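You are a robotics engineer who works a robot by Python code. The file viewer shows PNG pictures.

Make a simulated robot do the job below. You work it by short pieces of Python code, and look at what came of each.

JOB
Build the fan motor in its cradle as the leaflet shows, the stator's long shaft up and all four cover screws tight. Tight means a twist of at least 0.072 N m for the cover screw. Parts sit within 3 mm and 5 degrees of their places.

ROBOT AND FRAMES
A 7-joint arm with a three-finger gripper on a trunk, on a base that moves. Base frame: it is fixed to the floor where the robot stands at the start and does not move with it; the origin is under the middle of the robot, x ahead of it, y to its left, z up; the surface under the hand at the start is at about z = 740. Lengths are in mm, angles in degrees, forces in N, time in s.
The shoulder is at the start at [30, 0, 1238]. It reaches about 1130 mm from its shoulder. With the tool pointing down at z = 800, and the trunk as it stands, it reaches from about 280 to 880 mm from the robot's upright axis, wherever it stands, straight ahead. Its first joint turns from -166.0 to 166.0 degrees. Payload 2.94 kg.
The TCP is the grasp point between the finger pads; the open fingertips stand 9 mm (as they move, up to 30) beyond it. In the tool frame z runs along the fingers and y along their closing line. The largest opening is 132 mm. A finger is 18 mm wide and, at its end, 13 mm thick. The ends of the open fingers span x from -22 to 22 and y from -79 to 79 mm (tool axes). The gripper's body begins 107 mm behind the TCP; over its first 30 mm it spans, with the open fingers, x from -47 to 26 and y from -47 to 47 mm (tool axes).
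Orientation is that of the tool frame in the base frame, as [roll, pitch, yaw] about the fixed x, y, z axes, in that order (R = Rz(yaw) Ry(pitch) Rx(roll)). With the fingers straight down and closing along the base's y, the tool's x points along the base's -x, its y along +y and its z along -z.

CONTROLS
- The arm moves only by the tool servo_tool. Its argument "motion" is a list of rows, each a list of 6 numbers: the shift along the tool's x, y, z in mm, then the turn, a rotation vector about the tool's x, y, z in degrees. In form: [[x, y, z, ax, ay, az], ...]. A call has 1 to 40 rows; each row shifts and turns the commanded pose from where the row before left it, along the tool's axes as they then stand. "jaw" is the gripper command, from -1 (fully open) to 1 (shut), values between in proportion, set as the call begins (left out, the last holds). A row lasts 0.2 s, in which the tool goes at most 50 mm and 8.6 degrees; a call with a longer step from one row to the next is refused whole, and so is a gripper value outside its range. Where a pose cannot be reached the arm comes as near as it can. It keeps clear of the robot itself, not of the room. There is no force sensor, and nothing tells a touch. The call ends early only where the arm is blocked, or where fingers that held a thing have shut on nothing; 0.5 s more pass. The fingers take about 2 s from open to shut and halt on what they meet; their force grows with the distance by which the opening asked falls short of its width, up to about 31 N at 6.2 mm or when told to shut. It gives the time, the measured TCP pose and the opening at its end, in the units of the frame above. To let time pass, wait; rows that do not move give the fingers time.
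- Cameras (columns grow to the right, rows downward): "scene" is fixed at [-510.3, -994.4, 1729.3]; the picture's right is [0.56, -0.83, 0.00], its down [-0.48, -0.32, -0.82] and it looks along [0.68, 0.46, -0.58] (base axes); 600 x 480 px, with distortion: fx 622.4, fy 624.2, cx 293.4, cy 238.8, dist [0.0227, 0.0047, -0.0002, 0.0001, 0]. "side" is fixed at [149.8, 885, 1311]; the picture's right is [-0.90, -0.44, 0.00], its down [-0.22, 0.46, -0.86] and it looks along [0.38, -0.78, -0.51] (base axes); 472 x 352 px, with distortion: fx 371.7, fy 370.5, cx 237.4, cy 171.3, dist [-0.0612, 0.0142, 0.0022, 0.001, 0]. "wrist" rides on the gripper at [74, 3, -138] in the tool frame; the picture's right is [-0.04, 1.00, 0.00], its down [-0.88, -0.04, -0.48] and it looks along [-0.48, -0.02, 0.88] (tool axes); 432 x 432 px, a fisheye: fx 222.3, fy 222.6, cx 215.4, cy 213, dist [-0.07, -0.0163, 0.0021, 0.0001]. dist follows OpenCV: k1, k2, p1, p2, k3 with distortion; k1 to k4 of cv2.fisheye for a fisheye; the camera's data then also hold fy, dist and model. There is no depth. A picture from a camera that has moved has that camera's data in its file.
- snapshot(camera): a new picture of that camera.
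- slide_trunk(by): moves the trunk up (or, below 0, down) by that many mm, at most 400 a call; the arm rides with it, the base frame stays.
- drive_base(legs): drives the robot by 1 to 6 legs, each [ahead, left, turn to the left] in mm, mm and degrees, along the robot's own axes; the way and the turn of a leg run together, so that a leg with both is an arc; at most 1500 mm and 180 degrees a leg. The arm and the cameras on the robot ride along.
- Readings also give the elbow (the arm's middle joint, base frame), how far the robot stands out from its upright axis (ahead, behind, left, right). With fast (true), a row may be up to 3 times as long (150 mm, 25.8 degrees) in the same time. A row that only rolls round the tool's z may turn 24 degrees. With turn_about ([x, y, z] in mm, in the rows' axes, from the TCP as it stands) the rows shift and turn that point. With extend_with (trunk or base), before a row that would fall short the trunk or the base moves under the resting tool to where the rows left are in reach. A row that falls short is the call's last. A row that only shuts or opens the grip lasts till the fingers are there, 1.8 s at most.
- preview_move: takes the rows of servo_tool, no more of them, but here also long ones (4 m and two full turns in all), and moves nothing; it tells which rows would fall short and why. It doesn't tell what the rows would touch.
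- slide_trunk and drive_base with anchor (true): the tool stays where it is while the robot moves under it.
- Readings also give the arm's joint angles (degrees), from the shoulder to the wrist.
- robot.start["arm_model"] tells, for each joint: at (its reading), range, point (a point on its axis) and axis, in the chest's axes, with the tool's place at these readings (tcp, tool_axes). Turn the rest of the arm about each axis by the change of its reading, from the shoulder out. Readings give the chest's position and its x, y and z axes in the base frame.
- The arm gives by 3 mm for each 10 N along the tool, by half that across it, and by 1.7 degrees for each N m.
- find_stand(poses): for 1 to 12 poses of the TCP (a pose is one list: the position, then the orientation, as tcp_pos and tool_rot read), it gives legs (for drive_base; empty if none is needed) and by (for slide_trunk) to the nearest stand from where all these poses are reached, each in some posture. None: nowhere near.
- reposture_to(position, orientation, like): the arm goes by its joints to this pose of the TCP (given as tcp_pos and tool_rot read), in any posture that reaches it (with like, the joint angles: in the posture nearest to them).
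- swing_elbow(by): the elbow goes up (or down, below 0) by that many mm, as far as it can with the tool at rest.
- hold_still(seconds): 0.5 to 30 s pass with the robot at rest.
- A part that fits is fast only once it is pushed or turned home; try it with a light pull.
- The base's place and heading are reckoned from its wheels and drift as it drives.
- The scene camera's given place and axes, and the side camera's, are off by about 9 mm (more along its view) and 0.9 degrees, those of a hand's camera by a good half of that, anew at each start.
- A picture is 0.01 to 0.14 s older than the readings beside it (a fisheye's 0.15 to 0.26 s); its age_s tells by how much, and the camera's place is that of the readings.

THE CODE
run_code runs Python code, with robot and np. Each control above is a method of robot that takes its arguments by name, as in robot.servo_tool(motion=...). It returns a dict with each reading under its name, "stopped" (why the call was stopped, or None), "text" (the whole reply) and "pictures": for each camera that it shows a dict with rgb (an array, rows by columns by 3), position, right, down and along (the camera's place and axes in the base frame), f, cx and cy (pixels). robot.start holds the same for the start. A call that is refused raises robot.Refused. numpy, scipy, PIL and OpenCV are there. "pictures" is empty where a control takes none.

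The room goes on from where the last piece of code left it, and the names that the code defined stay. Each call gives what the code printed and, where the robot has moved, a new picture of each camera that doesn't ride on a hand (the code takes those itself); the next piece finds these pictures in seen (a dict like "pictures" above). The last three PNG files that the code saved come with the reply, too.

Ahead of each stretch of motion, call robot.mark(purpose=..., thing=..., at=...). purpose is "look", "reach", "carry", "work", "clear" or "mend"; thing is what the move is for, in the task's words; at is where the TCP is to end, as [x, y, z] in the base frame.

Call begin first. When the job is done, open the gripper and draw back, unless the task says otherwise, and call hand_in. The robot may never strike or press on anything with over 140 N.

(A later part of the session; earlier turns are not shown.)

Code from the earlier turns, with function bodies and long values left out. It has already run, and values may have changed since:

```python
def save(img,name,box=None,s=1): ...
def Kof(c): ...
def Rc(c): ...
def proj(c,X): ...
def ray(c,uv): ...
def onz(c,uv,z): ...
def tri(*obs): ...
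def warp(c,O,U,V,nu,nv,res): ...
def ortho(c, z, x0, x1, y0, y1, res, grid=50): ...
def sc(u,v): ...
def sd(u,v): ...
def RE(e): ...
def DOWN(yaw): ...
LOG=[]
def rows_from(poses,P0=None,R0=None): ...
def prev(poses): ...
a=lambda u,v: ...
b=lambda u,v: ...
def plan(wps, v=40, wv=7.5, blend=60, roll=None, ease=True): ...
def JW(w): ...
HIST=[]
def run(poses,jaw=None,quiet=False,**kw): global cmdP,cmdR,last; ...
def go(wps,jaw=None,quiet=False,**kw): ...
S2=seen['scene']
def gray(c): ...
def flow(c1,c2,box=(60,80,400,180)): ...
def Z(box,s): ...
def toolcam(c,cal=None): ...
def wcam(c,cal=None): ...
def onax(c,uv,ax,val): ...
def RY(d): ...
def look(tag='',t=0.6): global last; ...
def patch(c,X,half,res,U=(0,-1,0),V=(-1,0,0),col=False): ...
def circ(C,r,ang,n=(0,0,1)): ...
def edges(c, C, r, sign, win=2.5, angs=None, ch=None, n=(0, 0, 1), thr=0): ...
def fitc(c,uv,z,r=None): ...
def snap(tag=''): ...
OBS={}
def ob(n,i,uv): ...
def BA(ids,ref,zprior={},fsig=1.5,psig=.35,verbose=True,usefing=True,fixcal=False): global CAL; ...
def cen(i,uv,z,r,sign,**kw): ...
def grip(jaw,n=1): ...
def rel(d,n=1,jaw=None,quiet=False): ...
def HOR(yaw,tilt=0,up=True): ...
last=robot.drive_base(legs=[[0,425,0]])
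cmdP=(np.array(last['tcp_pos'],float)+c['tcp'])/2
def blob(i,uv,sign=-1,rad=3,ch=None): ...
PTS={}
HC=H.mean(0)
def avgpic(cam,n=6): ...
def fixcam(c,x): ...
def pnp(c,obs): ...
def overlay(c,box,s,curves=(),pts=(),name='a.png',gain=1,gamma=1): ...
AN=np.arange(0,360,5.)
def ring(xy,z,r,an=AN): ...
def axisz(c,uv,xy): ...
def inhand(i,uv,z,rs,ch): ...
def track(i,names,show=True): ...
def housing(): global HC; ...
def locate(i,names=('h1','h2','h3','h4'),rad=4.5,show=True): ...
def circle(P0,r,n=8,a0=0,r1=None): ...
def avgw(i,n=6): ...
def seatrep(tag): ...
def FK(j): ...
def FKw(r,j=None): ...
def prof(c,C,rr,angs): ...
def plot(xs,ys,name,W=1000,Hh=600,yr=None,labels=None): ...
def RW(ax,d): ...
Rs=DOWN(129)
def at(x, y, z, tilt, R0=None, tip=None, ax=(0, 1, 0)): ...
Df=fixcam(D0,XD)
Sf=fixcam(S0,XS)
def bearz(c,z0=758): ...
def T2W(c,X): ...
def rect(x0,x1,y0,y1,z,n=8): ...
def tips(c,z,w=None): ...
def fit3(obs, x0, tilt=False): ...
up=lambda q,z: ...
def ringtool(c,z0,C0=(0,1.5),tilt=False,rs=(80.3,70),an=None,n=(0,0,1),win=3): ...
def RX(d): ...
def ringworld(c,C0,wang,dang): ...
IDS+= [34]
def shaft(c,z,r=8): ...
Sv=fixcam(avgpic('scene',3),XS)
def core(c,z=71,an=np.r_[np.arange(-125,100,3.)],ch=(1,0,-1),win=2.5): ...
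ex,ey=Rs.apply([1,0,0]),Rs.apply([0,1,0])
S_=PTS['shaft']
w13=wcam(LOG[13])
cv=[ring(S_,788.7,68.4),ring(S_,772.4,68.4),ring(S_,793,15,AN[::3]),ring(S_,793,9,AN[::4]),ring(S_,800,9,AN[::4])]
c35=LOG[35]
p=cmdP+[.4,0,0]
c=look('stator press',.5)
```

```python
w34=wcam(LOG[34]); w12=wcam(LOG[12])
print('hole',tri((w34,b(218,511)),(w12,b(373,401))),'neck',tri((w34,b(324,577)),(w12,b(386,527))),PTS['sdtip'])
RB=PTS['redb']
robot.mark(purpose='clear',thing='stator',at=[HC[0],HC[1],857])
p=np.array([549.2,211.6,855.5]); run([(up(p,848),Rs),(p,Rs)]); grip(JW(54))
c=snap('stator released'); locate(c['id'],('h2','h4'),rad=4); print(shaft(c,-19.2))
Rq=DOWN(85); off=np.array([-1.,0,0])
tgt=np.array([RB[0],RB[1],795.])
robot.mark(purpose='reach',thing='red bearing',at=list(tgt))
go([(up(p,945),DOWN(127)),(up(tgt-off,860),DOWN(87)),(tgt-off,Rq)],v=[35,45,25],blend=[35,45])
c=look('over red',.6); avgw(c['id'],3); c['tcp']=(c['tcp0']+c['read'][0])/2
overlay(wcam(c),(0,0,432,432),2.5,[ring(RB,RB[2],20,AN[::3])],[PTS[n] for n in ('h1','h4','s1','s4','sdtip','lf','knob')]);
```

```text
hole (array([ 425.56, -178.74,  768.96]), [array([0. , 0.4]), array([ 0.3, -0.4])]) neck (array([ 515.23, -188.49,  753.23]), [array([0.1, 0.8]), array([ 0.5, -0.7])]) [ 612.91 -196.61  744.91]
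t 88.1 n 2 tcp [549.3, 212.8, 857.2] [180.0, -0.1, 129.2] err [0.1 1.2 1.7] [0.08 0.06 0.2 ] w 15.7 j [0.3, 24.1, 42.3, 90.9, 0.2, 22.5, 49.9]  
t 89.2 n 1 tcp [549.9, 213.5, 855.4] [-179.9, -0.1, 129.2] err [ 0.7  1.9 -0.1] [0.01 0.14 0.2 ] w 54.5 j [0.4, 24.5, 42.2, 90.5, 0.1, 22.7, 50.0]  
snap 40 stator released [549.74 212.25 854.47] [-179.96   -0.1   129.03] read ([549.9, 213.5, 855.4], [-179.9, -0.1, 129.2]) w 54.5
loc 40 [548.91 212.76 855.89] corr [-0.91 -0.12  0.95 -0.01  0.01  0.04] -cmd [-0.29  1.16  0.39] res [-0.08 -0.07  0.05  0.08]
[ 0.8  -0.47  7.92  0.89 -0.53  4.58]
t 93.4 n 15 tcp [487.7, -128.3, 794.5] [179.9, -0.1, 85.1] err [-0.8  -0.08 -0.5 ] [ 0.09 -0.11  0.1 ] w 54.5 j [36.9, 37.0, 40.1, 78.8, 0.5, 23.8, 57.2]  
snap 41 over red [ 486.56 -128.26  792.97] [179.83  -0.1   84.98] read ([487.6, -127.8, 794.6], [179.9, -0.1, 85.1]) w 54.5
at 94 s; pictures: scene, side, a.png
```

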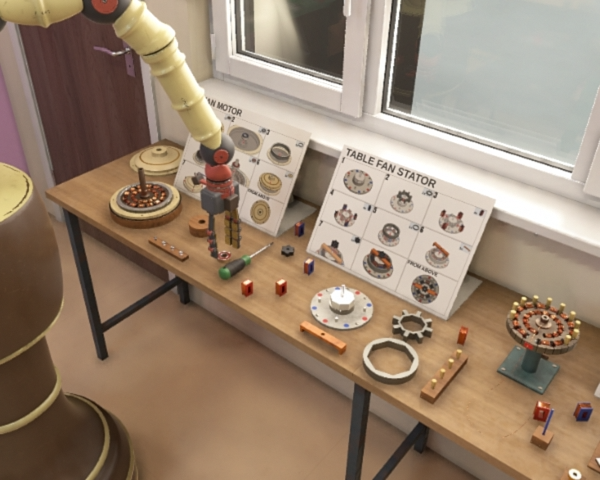

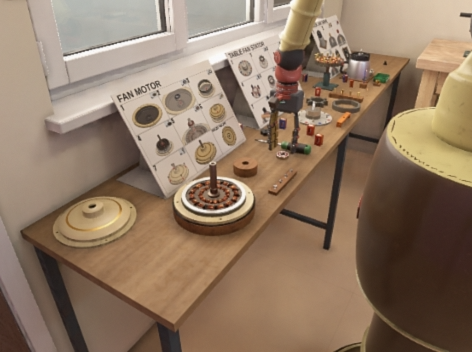

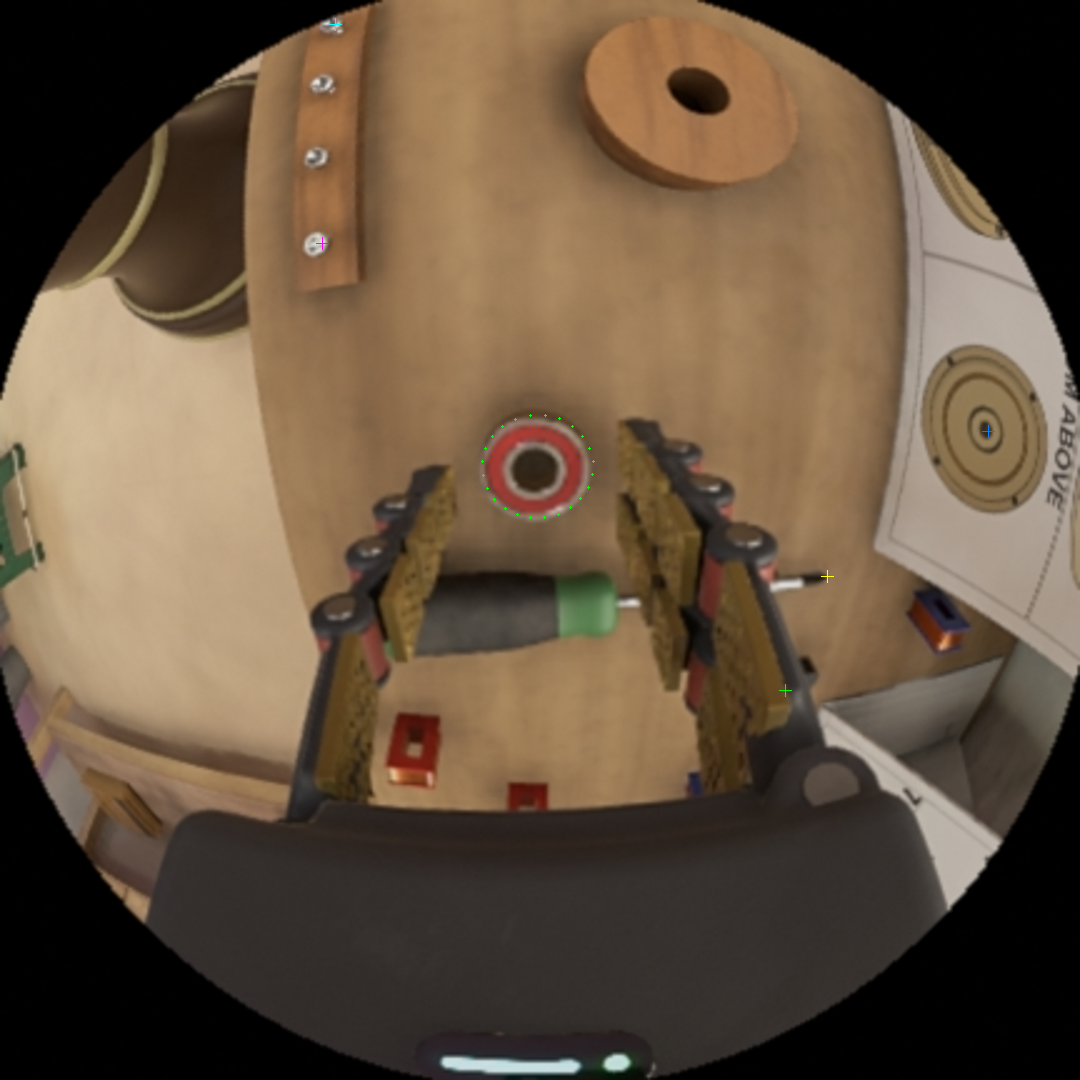

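```python
o=cen(41,b(534,469),747.7,17,-1,win=2,ch=(1,-1,0)); o2=cen(41,b(534,469),747.7,11.3,1,win=2,ch=(1,-1,0)); o3=cen(41,b(534,469),747.7,8.5,1,win=2,ch=(1,0,0)); print(o,o2,o3,cen(41,b(534,469),747.7,20,-1,win=1.5,ch=(0,0,1)))
ob('redb',41,(o[0]+o2[0])/2)
for n,q in [('s2',b(322,84)),('s3',b(316,157)),('s4',b(316,244)),('lf',b(985,429)),('sdtip',b(826,577))]: ob(n,41,q)
IDS+=[41]; BA(IDS,2); housing(); print([(n,PTS[n]) for n in ('redb','s1','s2','s3','s4','sdtip')])
w=wcam(LOG[41]); print('block',axisz(w,b(698,90),PTS['shaft']),cen(41,b(698,90),766,9,1,win=2),cen(41,b(698,90),766,35,-1,win=2.5,ch=(1,-.5,0)))
overlay(w,(105,0,165,125),8,name='a.png');
overlay(w,(140,205,350,285),6,name='b.png',gamma=.7);
```

```text
(array([213.3 , 187.75]), array([ 486.19, -129.02,   16.98]), np.float64(0.08770541209646332)) (array([213.45, 187.86]), array([ 486.3 , -129.15,   11.72]), np.float64(0.11325202480883068)) (array([213.47, 187.81]), array([ 486.32, -129.1 ,    8.49]), np.float64(0.13454699786690583)) (array([213.31, 187.85]), array([ 486.18, -129.12,   19.9 ]), np.float64(0.25472285475076184))
CAL [-0.65  0.2  -1.86 -0.47  0.06  0.14] +- [0.55 0.49 0.97 0.07 0.11 0.09] sess [ 0.97 -0.96 -0.45  0.18 -3.98 -0.29] npts 30
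0 10 med px 0.22 tcp [ 355.54 -394.52 1032.61] -cam [-1.76 -3.76 -0.08] -read [-2.46 -3.82 -0.59] -cmd [-2.46 -3.82 -0.59] drot [ 0.04  0.01 -0.01]
5 13 med px 0.20 tcp [ 389.38 -839.92  960.85] -cam [-2.8  -6.17  1.25] -read [-3.22 -5.02 -0.65] -cmd [-5.62 -4.92  0.85] drot [ 0.   -0.04 -0.03]
6 11 med px 0.20 tcp [ 407.01 -861.91  837.72] -cam [-5.44 -6.3  -0.15] -read [-4.49 -6.11  1.22] -cmd [-5.88 -2.96  2.55] drot [ 0.   -0.01 -0.  ]
7 9 med px 0.22 tcp [ 419.7  -869.46  783.32] -cam [-4.49 -6.89  0.16] -read [-3.6  -5.56 -0.68] -cmd [-4.73 -4.5   2.25] drot [0.   0.   0.02]
9 8 med px 0.21 tcp [ 332.98 -858.86  781.95] -cam [-4.5  -6.04 -0.69] -read [-5.32 -4.86 -0.75] -cmd [-4.63 -4.12  1.81] drot [-0.01  0.01  0.06]
11 11 med px 0.23 tcp [ 425.4  -502.27  932.21] -cam [-2.54 -6.91  0.93] -read [-2.   -6.47 -0.19] -cmd [-4.6  -2.27  2.21] drot [-0.05  0.01 -0.03]
12 15 med px 0.17 tcp [427.08 -84.65 932.02] -cam [-0.4   0.81 -0.  ] -read [-0.12  0.55  0.12] -cmd [-0.26  0.68  0.06] drot [0.06 0.02 0.03]
13 14 med px 0.19 tcp [504.7  217.03 900.63] -cam [-0.13 -0.4   0.77] -read [-0.5  -0.57 -0.67] -cmd [-0.3   2.03  0.63] drot [-0.03  0.   -0.  ]
14 10 med px 0.14 tcp [549.93 213.12 796.85] -cam [0.41 0.04 0.07] -read [-0.47  0.02 -0.75] -cmd [-1.04  2.45  0.51] drot [-0.02  0.02 -0.04]
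34 9 med px 0.23 tcp [558.41   2.63 920.49] -cam [-0.31 -0.39  0.36] -read [0.11 0.33 0.79] -cmd [-0.35  0.08 -0.81] drot [-0.    0.01  0.03]
41 6 med px 0.16 tcp [ 487.76 -128.12  793.55] -cam [1.2  0.13 0.58] -read [ 0.16 -0.32 -1.05] -cmd [-0.75  0.1  -1.45] drot [-0.   -0.03 -0.04]
HC [548.79 212.44 775.14] [775.45 774.97 774.53 775.61] [91.25 91.27 91.63 91.06] [-141.13  128.87   38.74  -51.37]
[('redb', array([ 487.1 , -128.81,  747.7 ])), ('s1', array([437.98,  69.74, 754.54])), ('s2', array([434.2 ,  35.77, 754.42])), ('s3', array([430.65,   1.9 , 754.93])), ('s4', array([426.9 , -32.19, 754.96])), ('sdtip', array([ 612.89, -196.82,  745.05]))]
block (np.float64(766.5000000000151), np.float64(1.5218458594752973)) (array([279.24,  35.6 ]), array([557.52,   5.31,  10.4 ]), np.float64(0.08301846141085889)) (array([278.96,  35.83]), array([557.22,   5.02,  35.8 ]), np.float64(0.15461625912589838))
at 94 s; pictures: a.png, b.png
```

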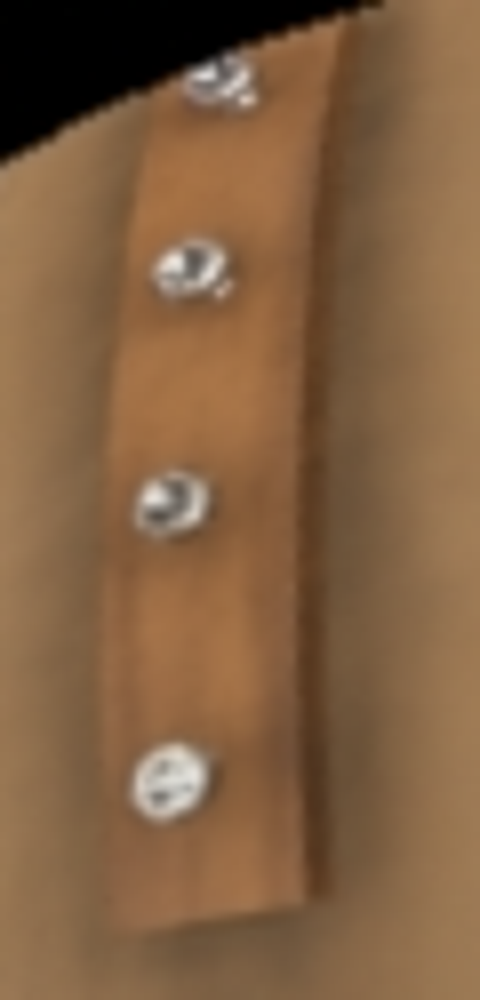

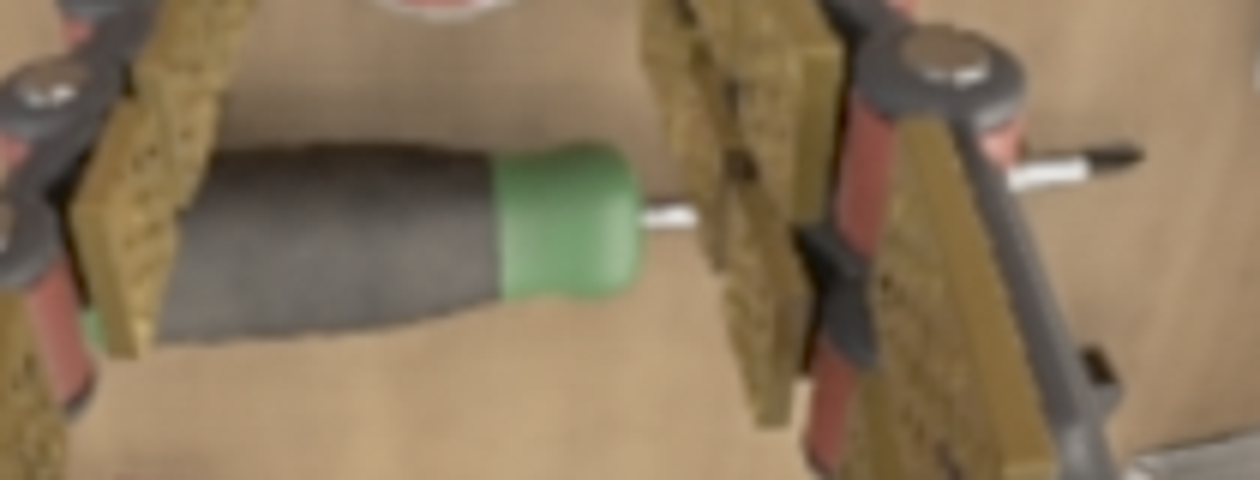

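```python
RB=PTS['redb']; c=LOG[41]; d=up(RB,773.7)-c['tcp']; p=cmdP+d
robot.mark(purpose='reach',thing='red bearing',at=list(up(RB,773.7)))
run([(p+[0,0,z],Rq) for z in (12,4,0)]); grip(1)
c=snap('red gripped'); zt=(c['tcp0'][2]+c['read'][0][2])/2-RB[2]; print(zt)
def redin(i,z): return inhand(i,b(537,488),z,[(17,-1),(11.7,1)],(1,-1,0))
print(redin(c['id'],zt).ravel())
SH=T2W(LOG[40],[.85,-.5,-19.2])+[-.27,.13,.23]; print(SH)
if last['gripper_width']>36:
    off=np.array([-.5,1.4,.5]); tgt=up(SH,SH[2]+zt+12+8)
    robot.mark(purpose='carry',thing='red bearing',at=list(tgt))
    go([(up(cmdP,850),DOWN(87)),(up(tgt-off+[-10,-55,0],948),DOWN(122)),(up(tgt-off,945),Rs),(tgt-off,Rs)],v=[30,45,30,14],blend=[45,25,12])
    c=look('red over shaft',.8); avgw(c['id'],3); locate(c['id'],('h1','h2','h3'),rad=3.5); print(redin(c['id'],zt).ravel())
    print('shaft in tool',c['rot'].inv().apply(SH-c['tcp']))
    overlay(wcam(c),(130,85,300,255),6,[ring(SH,SH[2],7.85,AN[::4])]);
```

```text
t 94.8 n 3 tcp [488.6, -128.6, 773.4] [-180.0, -0.2, 85.1] err [ 0.76  0.3  -1.75] [ 0.2  -0.02  0.1 ] w 54.5 j [37.0, 39.2, 40.5, 77.5, 0.5, 22.7, 57.0]  
t 96.3 n 1 tcp [488.8, -127.1, 774.8] [-179.8, -0.3, 85.1] err [ 0.96  1.8  -0.35] [0.32 0.17 0.1 ] w 39.3 j [37.0, 39.3, 40.3, 77.2, 0.5, 23.2, 57.2]  
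snap 42 red gripped [ 487.59 -126.94  774.24] [-179.95   -0.28   84.84] read ([488.8, -127.1, 774.8], [-179.8, -0.3, 85.1]) w 39.3
26.82289724429768
[-0.17 -0.1  16.9  -0.31  0.05 11.81]
[547.75 213.22 875.32]
t 100.4 n 15 tcp [548.0, 213.6, 920.6] [-179.9, -0.2, 129.0] err [-0.25  1.78 -1.05] [0.09 0.2  0.  ] w 39.3 j [0.3, 17.8, 39.9, 94.0, 0.2, 28.3, 50.1]  
snap 43 red over shaft [547.65 212.27 920.81] [-179.91   -0.15  128.91] read ([547.9, 213.1, 921.1], [-179.9, -0.2, 129.0]) w 39.3
loc 43 [547.63 212.96 921.85] corr [-0.14  0.27  0.9   0.02 -0.    0.02] -cmd [-0.62  1.14  0.21] res [ 0.03  0.03 -0.11 -0.12  0.1   0.08]
[-0.37 -0.14 16.98 -0.48 -0.01 11.67]
shaft in tool [-0.    0.32 46.53]
at 101 s; pictures: scene, side, a.png
```

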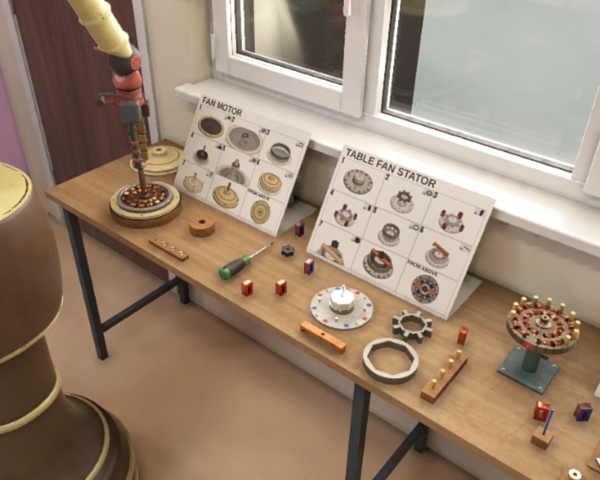

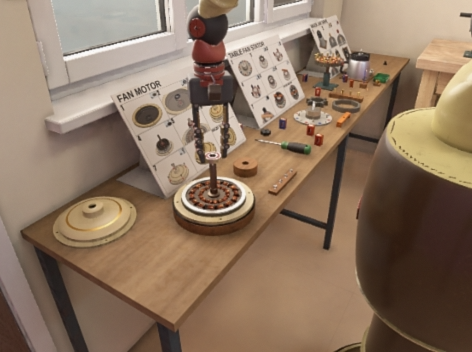

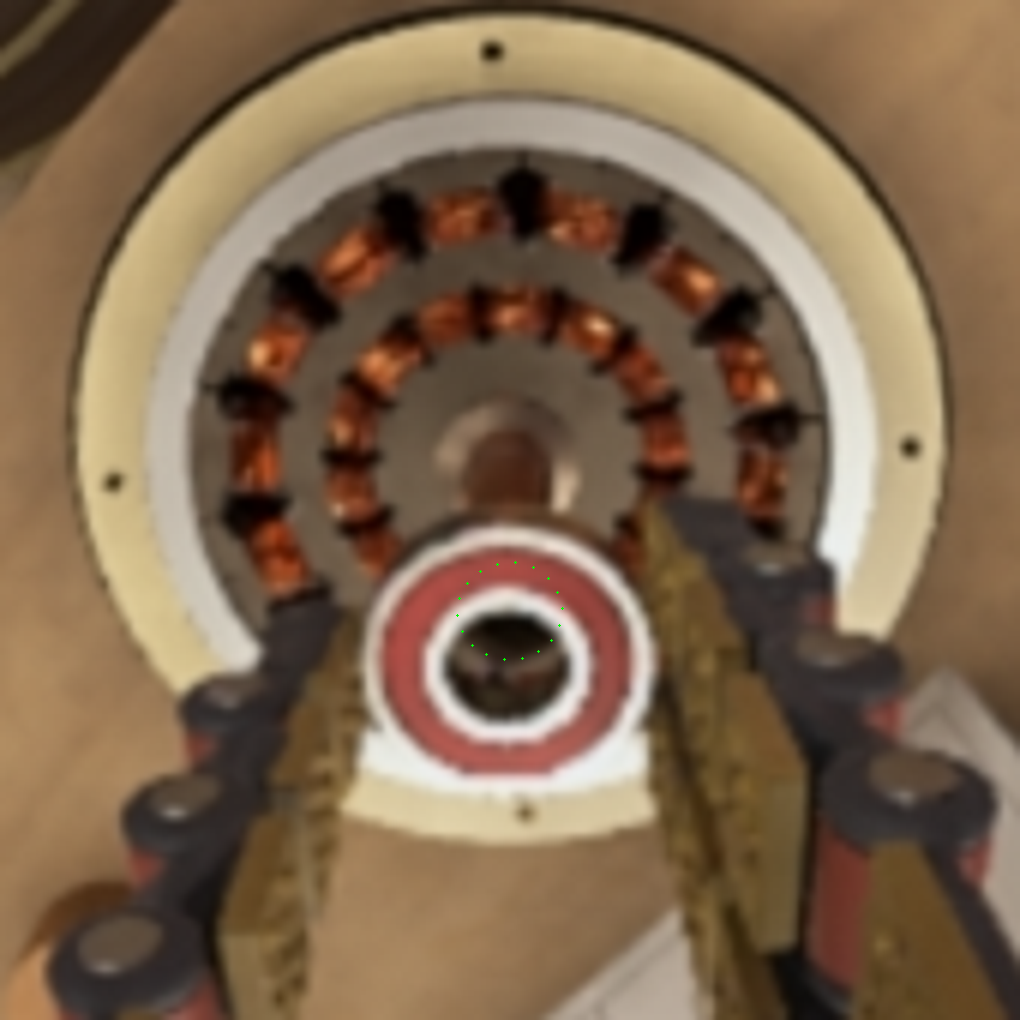

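```python
p=cmdP+.4*ex+.4*ey
robot.mark(purpose='carry',thing='red bearing',at=[HC[0],HC[1],830])
run([(p+[0,0,-z],Rs) for z in (3,6.5,9.5,13)])
c=look('red on tip',.5); locate(c['id'],('h1','h2','h3'),rad=3.5); print(redin(c['id'],zt).ravel()); print('shaft in tool',c['rot'].inv().apply(SH-c['tcp']))
overlay(wcam(c),(130,85,300,255),6,[ring(SH,SH[2],7.85,AN[::4])]);
if c['tcp'][2]-cmdP[2]<1.5:
    q=np.array([HC[0],HC[1],846])-np.array([-.6,1.1,.3])+.4*ex
    go([(q,Rs)],v=16)
    c=look('red down',.5); locate(c['id'],('h1','h2','h3'),rad=4); print(redin(c['id'],zt).ravel())
    overlay(wcam(c),(130,105,300,275),6,[ring(SH,SH[2],7.85,AN[::4])],name='b.png');
```

```text
t 102.2 n 4 tcp [548.3, 213.9, 910.4] [-179.9, -0.1, 129.0] err [-0.01  1.52  1.75] [0.01 0.14 0.  ] w 39.3 j [0.2, 18.7, 40.3, 93.5, 0.2, 27.3, 50.2]  
snap 44 red on tip [547.6  213.73 910.34] [179.99  -0.04 128.92] read ([548.3, 213.9, 910.4], [-179.9, -0.1, 129.0]) w 39.3
loc 44 [547.7  214.19 911.39] corr [-0.25  0.38  1.02  0.01  0.01  0.06] -cmd [-0.61  1.81  2.74] res [ 0.05  0.13 -0.12 -0.15  0.1   0.01]
[-0.31 -0.11 16.99 -0.5  -0.02 11.69]
shaft in tool [-0.82 -0.58 36.06]
at 103 s; pictures: scene, side, a.png
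```

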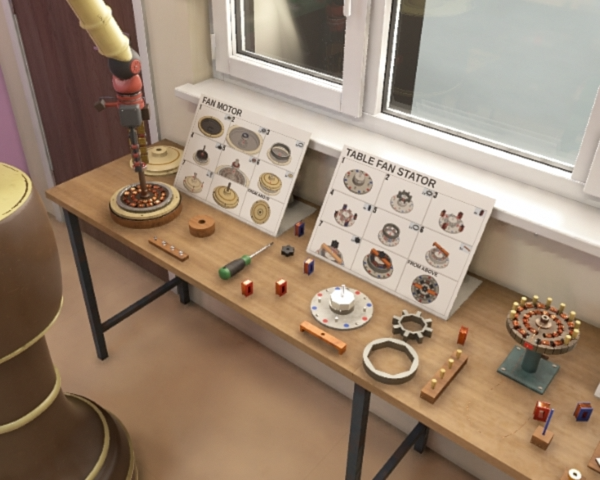

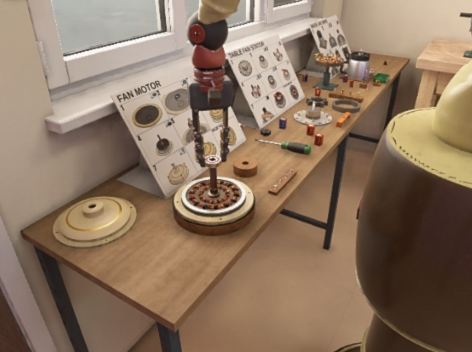

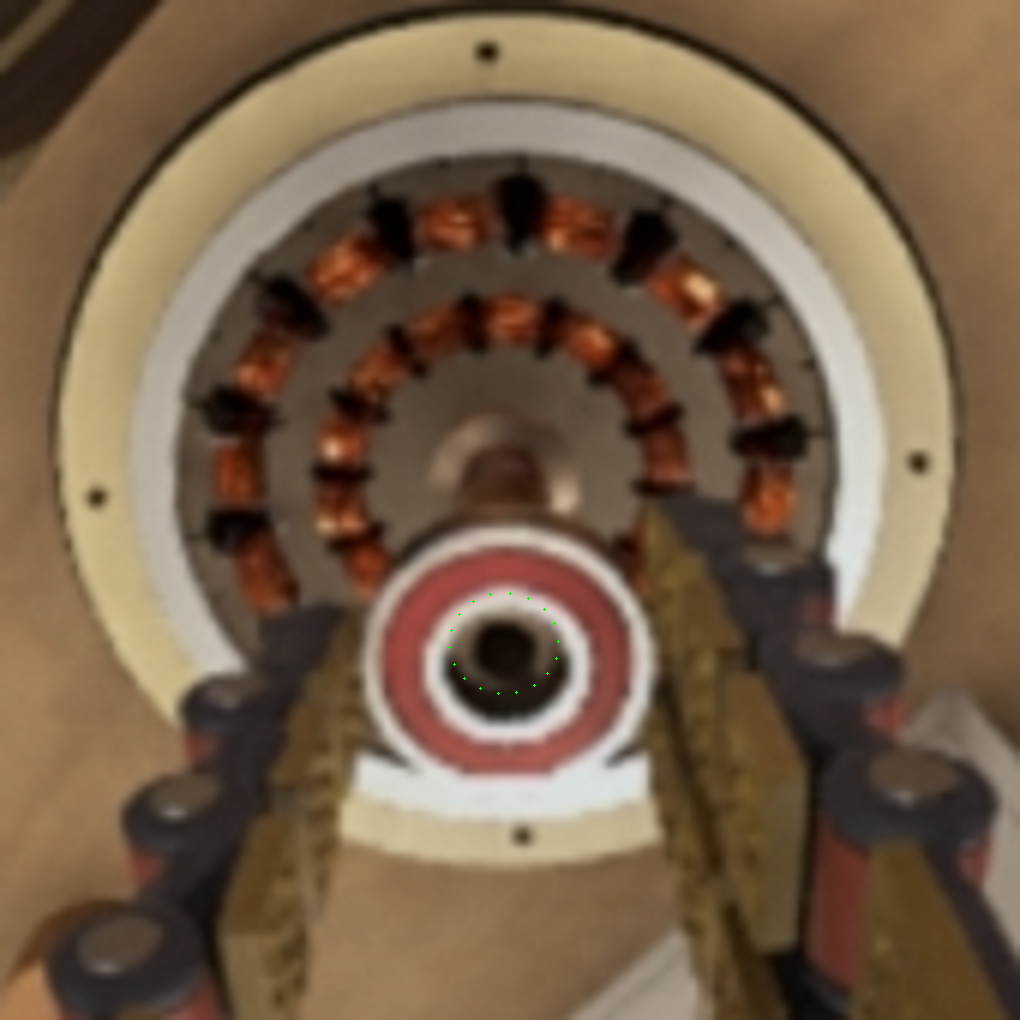

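```python
def shafthole(c,z):
    T=toolcam(c); C=np.array([-1,0,z],float)
    for k in range(3):
        p,e=fitc(T,edges(T,C,4.55,1,win=1.6),z,r=4.55); C=np.array([p[0],p[1],z])
    return C
avgw(c['id'],3); h=shafthole(c,36.06); print(h)
d=(h[0]+.4)*ex+(h[1]+.07)*ey; p=cmdP.copy()
run([(p+.6*d+[0,0,1.3],Rs),(p+1.3*d+[0,0,1.3],Rs),(p+1.8*d+[0,0,1],Rs),(p+1.6*d+[0,0,-2],Rs)])
c=look('red on tip2',.5); locate(c['id'],('h1','h2','h3','h4'),rad=3.5); print('shaft in tool',c['rot'].inv().apply(SH-c['tcp']),shafthole(c,c['tcp'][2]-SH[2]))
overlay(wcam(c),(130,85,300,255),6,[ring(SH,SH[2],7.85,AN[::4])]);
if c['tcp'][2]-cmdP[2]<2:
    q=np.array([HC[0],HC[1],846])-np.array([-.6,1.5,.3])+.4*ex
    go([(q,Rs)],v=16)
    c=look('red down',.5); locate(c['id'],('h1','h2','h3'),rad=4); print(redin(c['id'],zt).ravel())
    overlay(wcam(c),(130,105,300,275),6,[ring(SH,SH[2],7.85,AN[::4])],name='b.png');
```

```text
[-1.56 -0.64 36.06]
t 103.9 n 4 tcp [548.6, 212.2, 907.3] [-179.9, -0.2, 129.0] err [-0.17  1.83  0.65] [0.09 0.2  0.  ] w 39.3 j [0.5, 19.1, 40.4, 93.2, 0.2, 27.1, 49.9]  
snap 45 red on tip2 [547.98 211.87 907.16] [-179.97   -0.11  128.87] read ([548.5, 212.1, 907.7], [-179.9, -0.2, 129.0]) w 39.3
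loc 45 [547.91 212.11 907.98] corr [-0.33  0.12  0.55  0.02  0.    0.05] -cmd [-0.86  1.73  1.33] res [ 0.14  0.14 -0.14 -0.17  0.09  0.04 -0.08 -0.03]
shaft in tool [ 0.89  0.59 32.65] [ 0.65  0.34 32.65]
t 105.7 n 5 tcp [548.0, 212.2, 845.9] [-179.8, -0.2, 129.0] err [-1.14  0.95  0.2 ] [0.03 0.28 0.  ] w 39.3 j [0.4, 25.4, 42.7, 89.8, 0.2, 22.1, 50.1]  
snap 46 red down [547.79 212.96 845.96] [-179.93   -0.19  128.87] read ([548.0, 212.2, 846.0], [-179.9, -0.1, 129.0]) w 39.3
loc 46 [548.01 212.74 846.8 ] corr [ 0.12  0.16  0.82  0.01 -0.    0.06] -cmd [-1.12  1.49  1.1 ] res [ 0.09  0.11 -0.09 -0.13  0.03  0.03]
[-0.33 -0.   16.95 -0.4  -0.09 11.81]
at 106 s; pictures: scene, side, a.png, b.png
```

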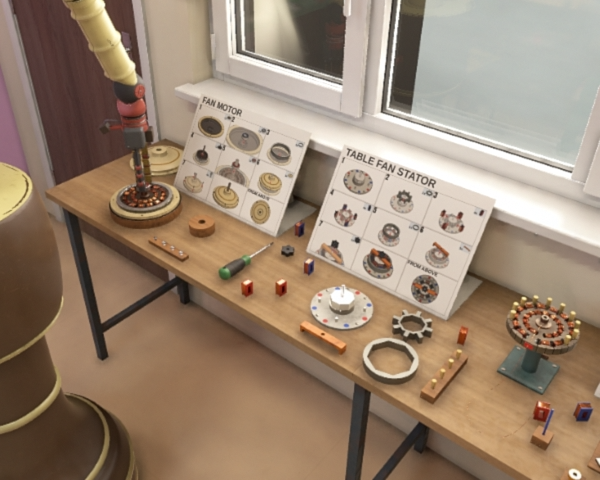

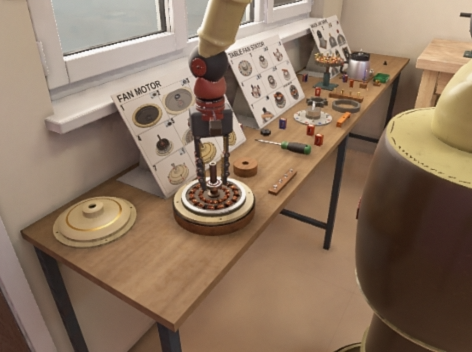

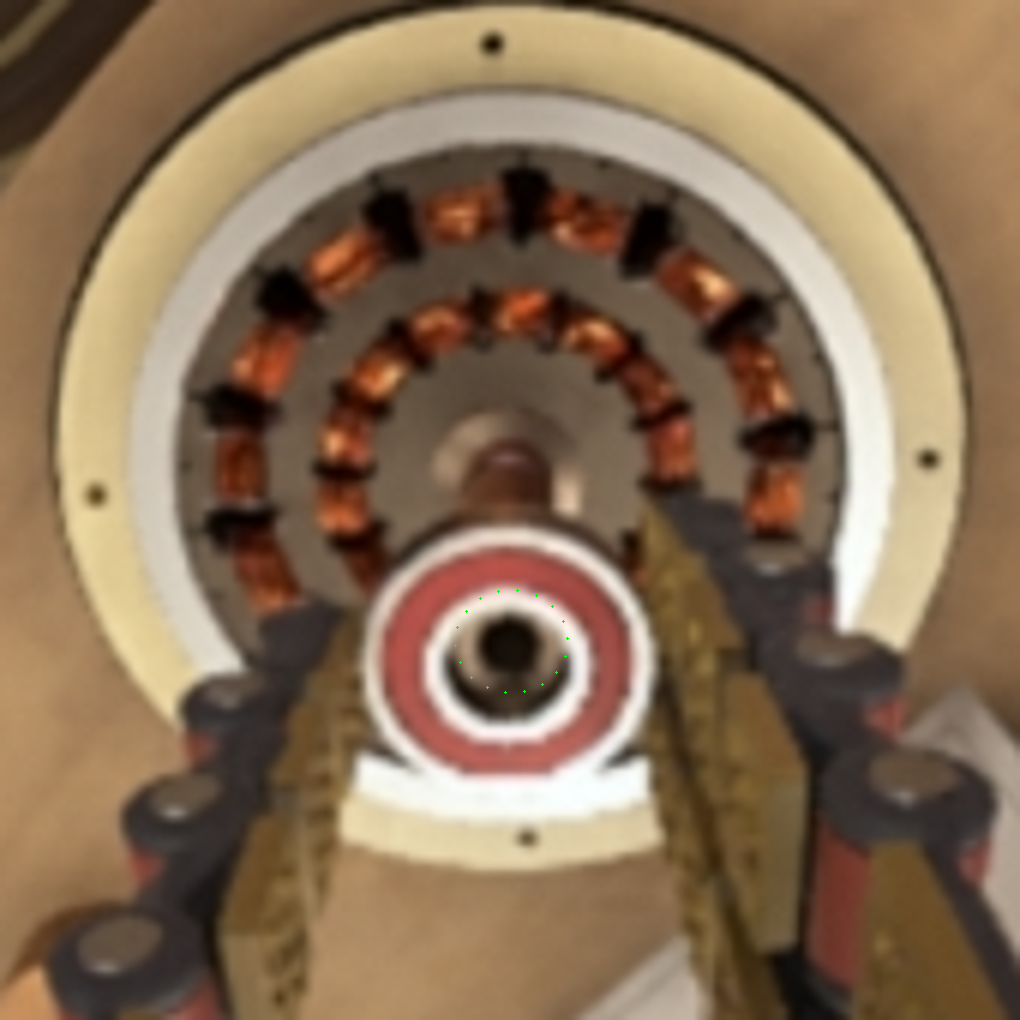

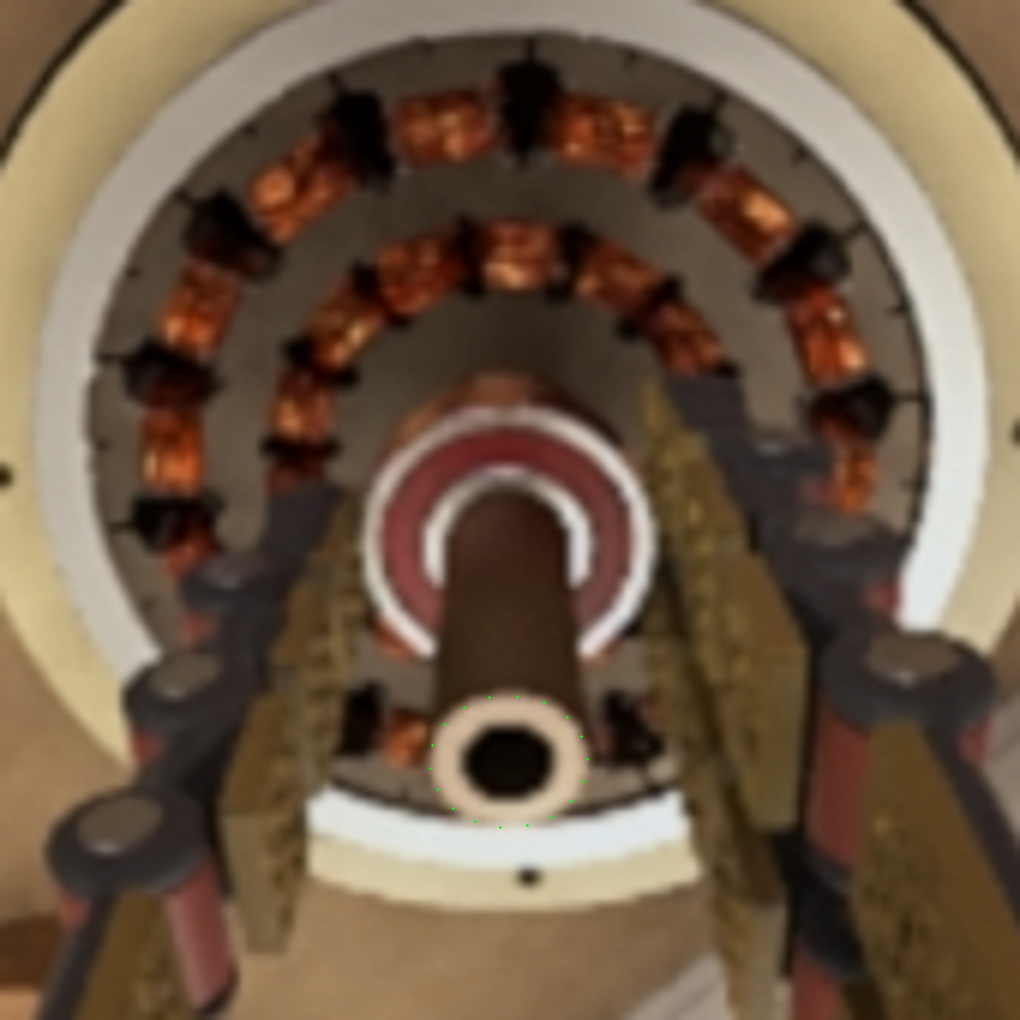

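```python
p=cmdP+[.5,-.3,0]
robot.mark(purpose='work',thing='red bearing',at=[HC[0],HC[1],826.5])
run([(up(p,z),Rs) for z in (842,838,834,830,825,820)])
c=look('red pressed',.5); locate(c['id'],('h1','h2','h3','h4'),rad=4); print(redin(c['id'],zt).ravel()); print(last['chest position'],last['chest axes'][0])
overlay(wcam(c),(130,105,300,275),6,[ring(SH,SH[2],7.85,AN[::4])],name='b.png');
```

```text
t 107.7 n 6 tcp [549.6, 211.9, 827.5] [-179.9, -0.2, 129.0] err [-0.04  0.95  7.5 ] [0.09 0.2  0.  ] w 38.7 j [0.5, 27.9, 43.2, 88.0, 0.5, 20.9, 49.7]  
snap 47 red pressed [549.35 212.14 826.4 ] [-179.96   -0.23  128.94] read ([549.5, 211.8, 827.5], [-179.9, -0.2, 129.0]) w 38.7
blob far [215. 258.] [215.52  94.2  140.98 188.5   20.52]
blob far [215. 258.] [215.52  94.2  140.98 188.5   20.52]
loc 47 [549.25 212.68 828.85] corr [-0.17  0.71  1.9  -0.27 -0.16  0.31] -cmd [-0.38  1.74  8.85] res [-0.05 -1.03 -0.33 -0.12 -1.17 -0.21  1.64  1.63]
[ 1.34  0.05 17.68  1.92 -0.1  12.23]
[5.3, 220.4, 1237.8] [1.0, -0.0066, -0.0032]
at 108 s; pictures: scene, side, b.png
```

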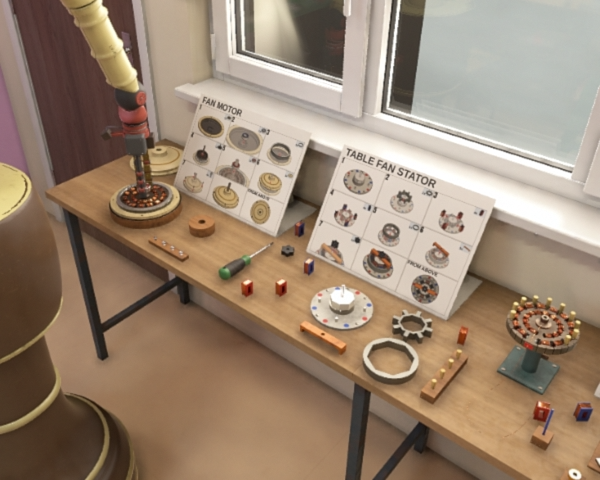

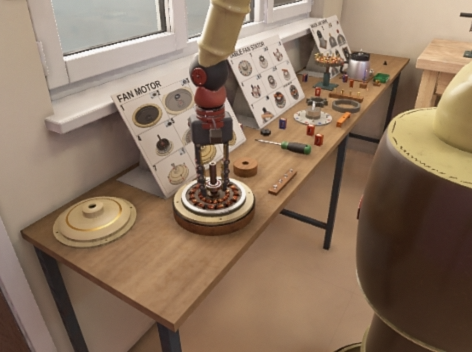

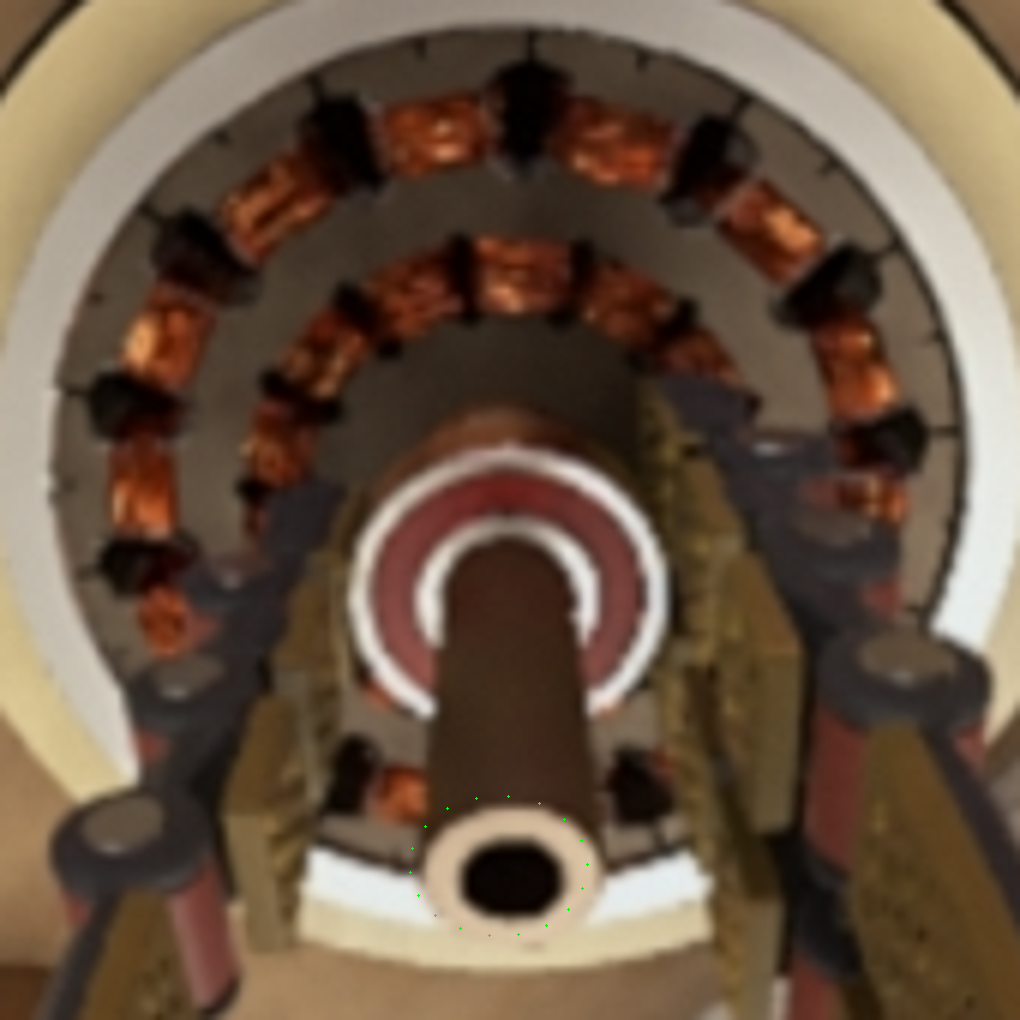

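```python
OBS['h4'].pop(47,None); locate(47,('h1','h2','h3'),rad=4.5); avgw(47,3); c=LOG[47]
for z in (9,11,13):
    print(z,inhand(47,Z((130,105),6)(508,595),z,[(17,-1),(11.7,1)],(1,-1,0)).ravel(), 'top z',c['tcp'][2]-z)
w28=wcam(LOG[28]); LOG[28]['tcp']=(LOG[28]['tcp0']+LOG[28]['read'][0])/2; w28=wcam(LOG[28])
CT=PTS['ctop']; print(CT,PTS['c1'],tri((Df,sd(290,625)),(Sf,sc(435,279)),(w28,b(902,766)),(wcam(LOG[14]),b(1061,526))))
cv=[ring(CT,CT[2],25,AN[::3]),ring(CT,CT[2],9.5,AN[::6]),ring(CT,CT[2]-13,25,AN[::3]),ring(CT,741,100)]
overlay(Df,(45,185,145,255),11,cv)
overlay(wcam(LOG[14]),(362,128,432,258),8,cv,name='b.png')
overlay(w28,(300,235,400,330),10,cv,name='c.png');
```

```text
loc 47 [548.77 212.11 827.34] corr [-0.65  0.14  0.39  0.01  0.01  0.04] -cmd [-0.86  1.16  7.34] res [ 0.09  0.06 -0.07 -0.13 -0.02  0.04]
9 [ 0.36 -0.01 16.85  0.38  0.13 11.62] top z 818.3390428960024
11 [-0.6  -0.06 17.06 -0.59  0.08 11.76] top z 816.3390428960024
13 [-1.58 -0.09 17.29 -1.5   0.04 11.89] top z 814.3390428960024
[789.53 382.74 783.67] [743.82 305.12 741.11] (array([789.3 , 382.86, 783.37]), [array([ 0.4, -0.2]), array([ 0.2, -0.6]), array([-0.1, -1.1]), array([-0.1, -0.2])])
at 108 s; pictures: a.png, b.png, c.png
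```

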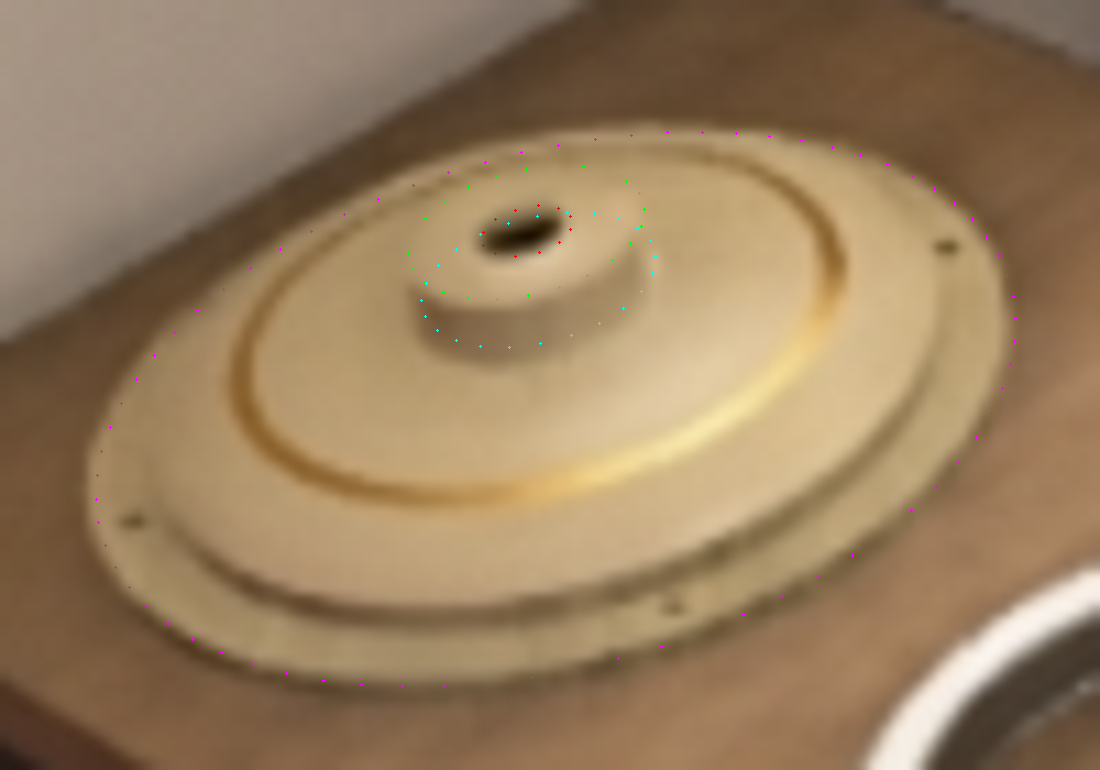

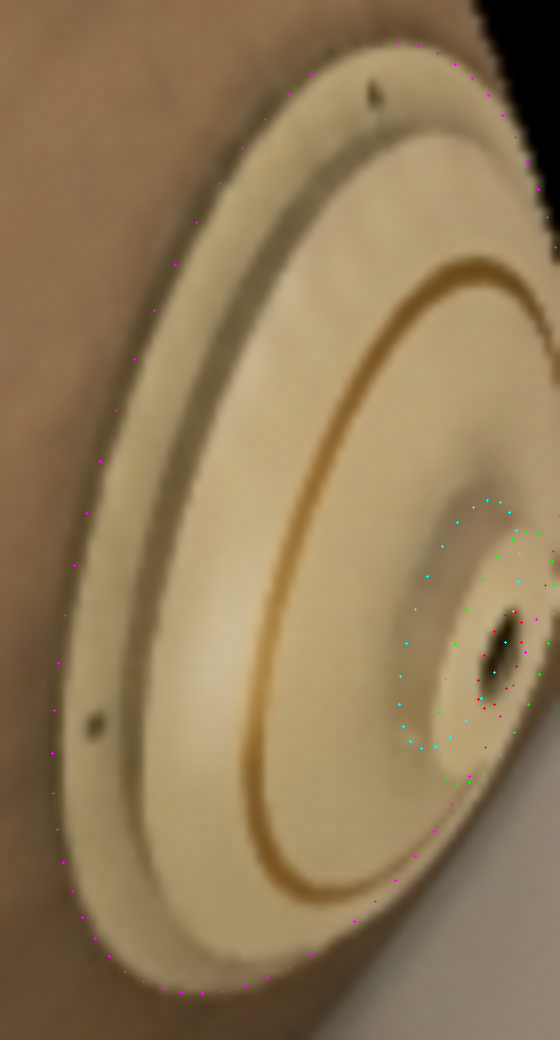

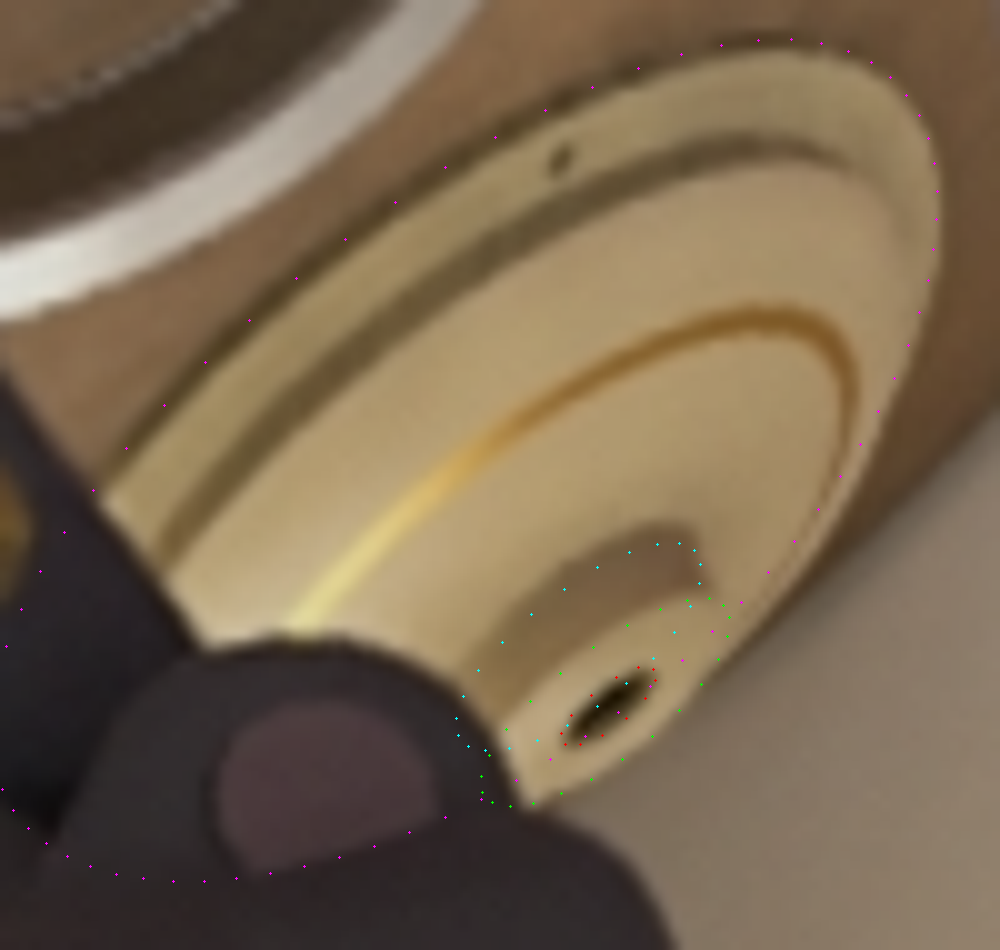

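```python
print('sill front top',tri((Sf,sc(501,33)),(Df,sd(165,303))),'front bottom',tri((Sf,sc(506,65)),(Df,sd(170,335))),'back',tri((Sf,sc(555,14)),(Df,sd(103,272))))
print('leaf',tri((Sf,sc(612,52)),(Df,sd(362,178))))
c14=Z((362,128),8); c28=Z((300,235),10); cd=Z((45,185),11)
A=tri((wcam(LOG[14]),c14(375,95)),(w28,c28(561,161)),(Df,cd(672,607))); B_=tri((wcam(LOG[14]),c14(96,726)),(wcam(LOG[13]),OBS['c1'][13]),(Df,cd(946,246))); C_=onz(Df,cd(133,521),741)
print(A,B_,C_)
for X in (A[0],B_[0],C_): print(np.degrees(np.arctan2(X[1]-CT[1],X[0]-CT[0])),np.linalg.norm((X-CT)[:2]))
Rc_=DOWN(149.5)
print(np.array([CT[0],CT[1],805])+Rc_.apply([[-47,-47,-107],[-47,47,-107],[-47,0,-137],[-26,47,-160]]))
print(prev([(up(cmdP,935),Rs),(up(CT,890),Rc_),(up(CT,805),Rc_)]))
overlay(Sv,(160,100,260,190),8); overlay(S2,(470,215,560,300),9,name='b.png');
```

```text
sill front top (array([865.52, 355.94, 972.19]), [array([-0.1,  0.6]), array([-0.5, -0.8])]) front bottom (array([867.91, 355.14, 948.05]), [array([ 0.1, -0.3]), array([0.3, 0.4])]) back (array([923.  , 348.37, 975.32]), [array([ 0.1, -0.6]), array([0.4, 0.7])])
leaf (array([ 836.89,  213.26, 1002.9 ]), [array([ 0.1, -0.5]), array([0.3, 0.5])])
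(array([712.15, 430.68, 742.77]), [array([0. , 0.4]), array([ 0.4, -0.6]), array([ 0.3, -0.1])]) (array([743.44, 305.14, 742.03]), [array([-0.1,  0.4]), array([0.1, 0.4]), array([0.2, 0.3])]) [840.35 460.88 741.  ]
148.22139263211508 91.02571410856434
-120.7048437871058 90.25893572074752
56.958076300821666 93.21736547490187
[[806.17 318.39 912.  ]
 [853.88 399.38 912.  ]
 [830.02 358.89 942.  ]
 [835.78 410.04 965.  ]]
every row is in reach
at 108 s; pictures: scene, side, a.png, b.png
```

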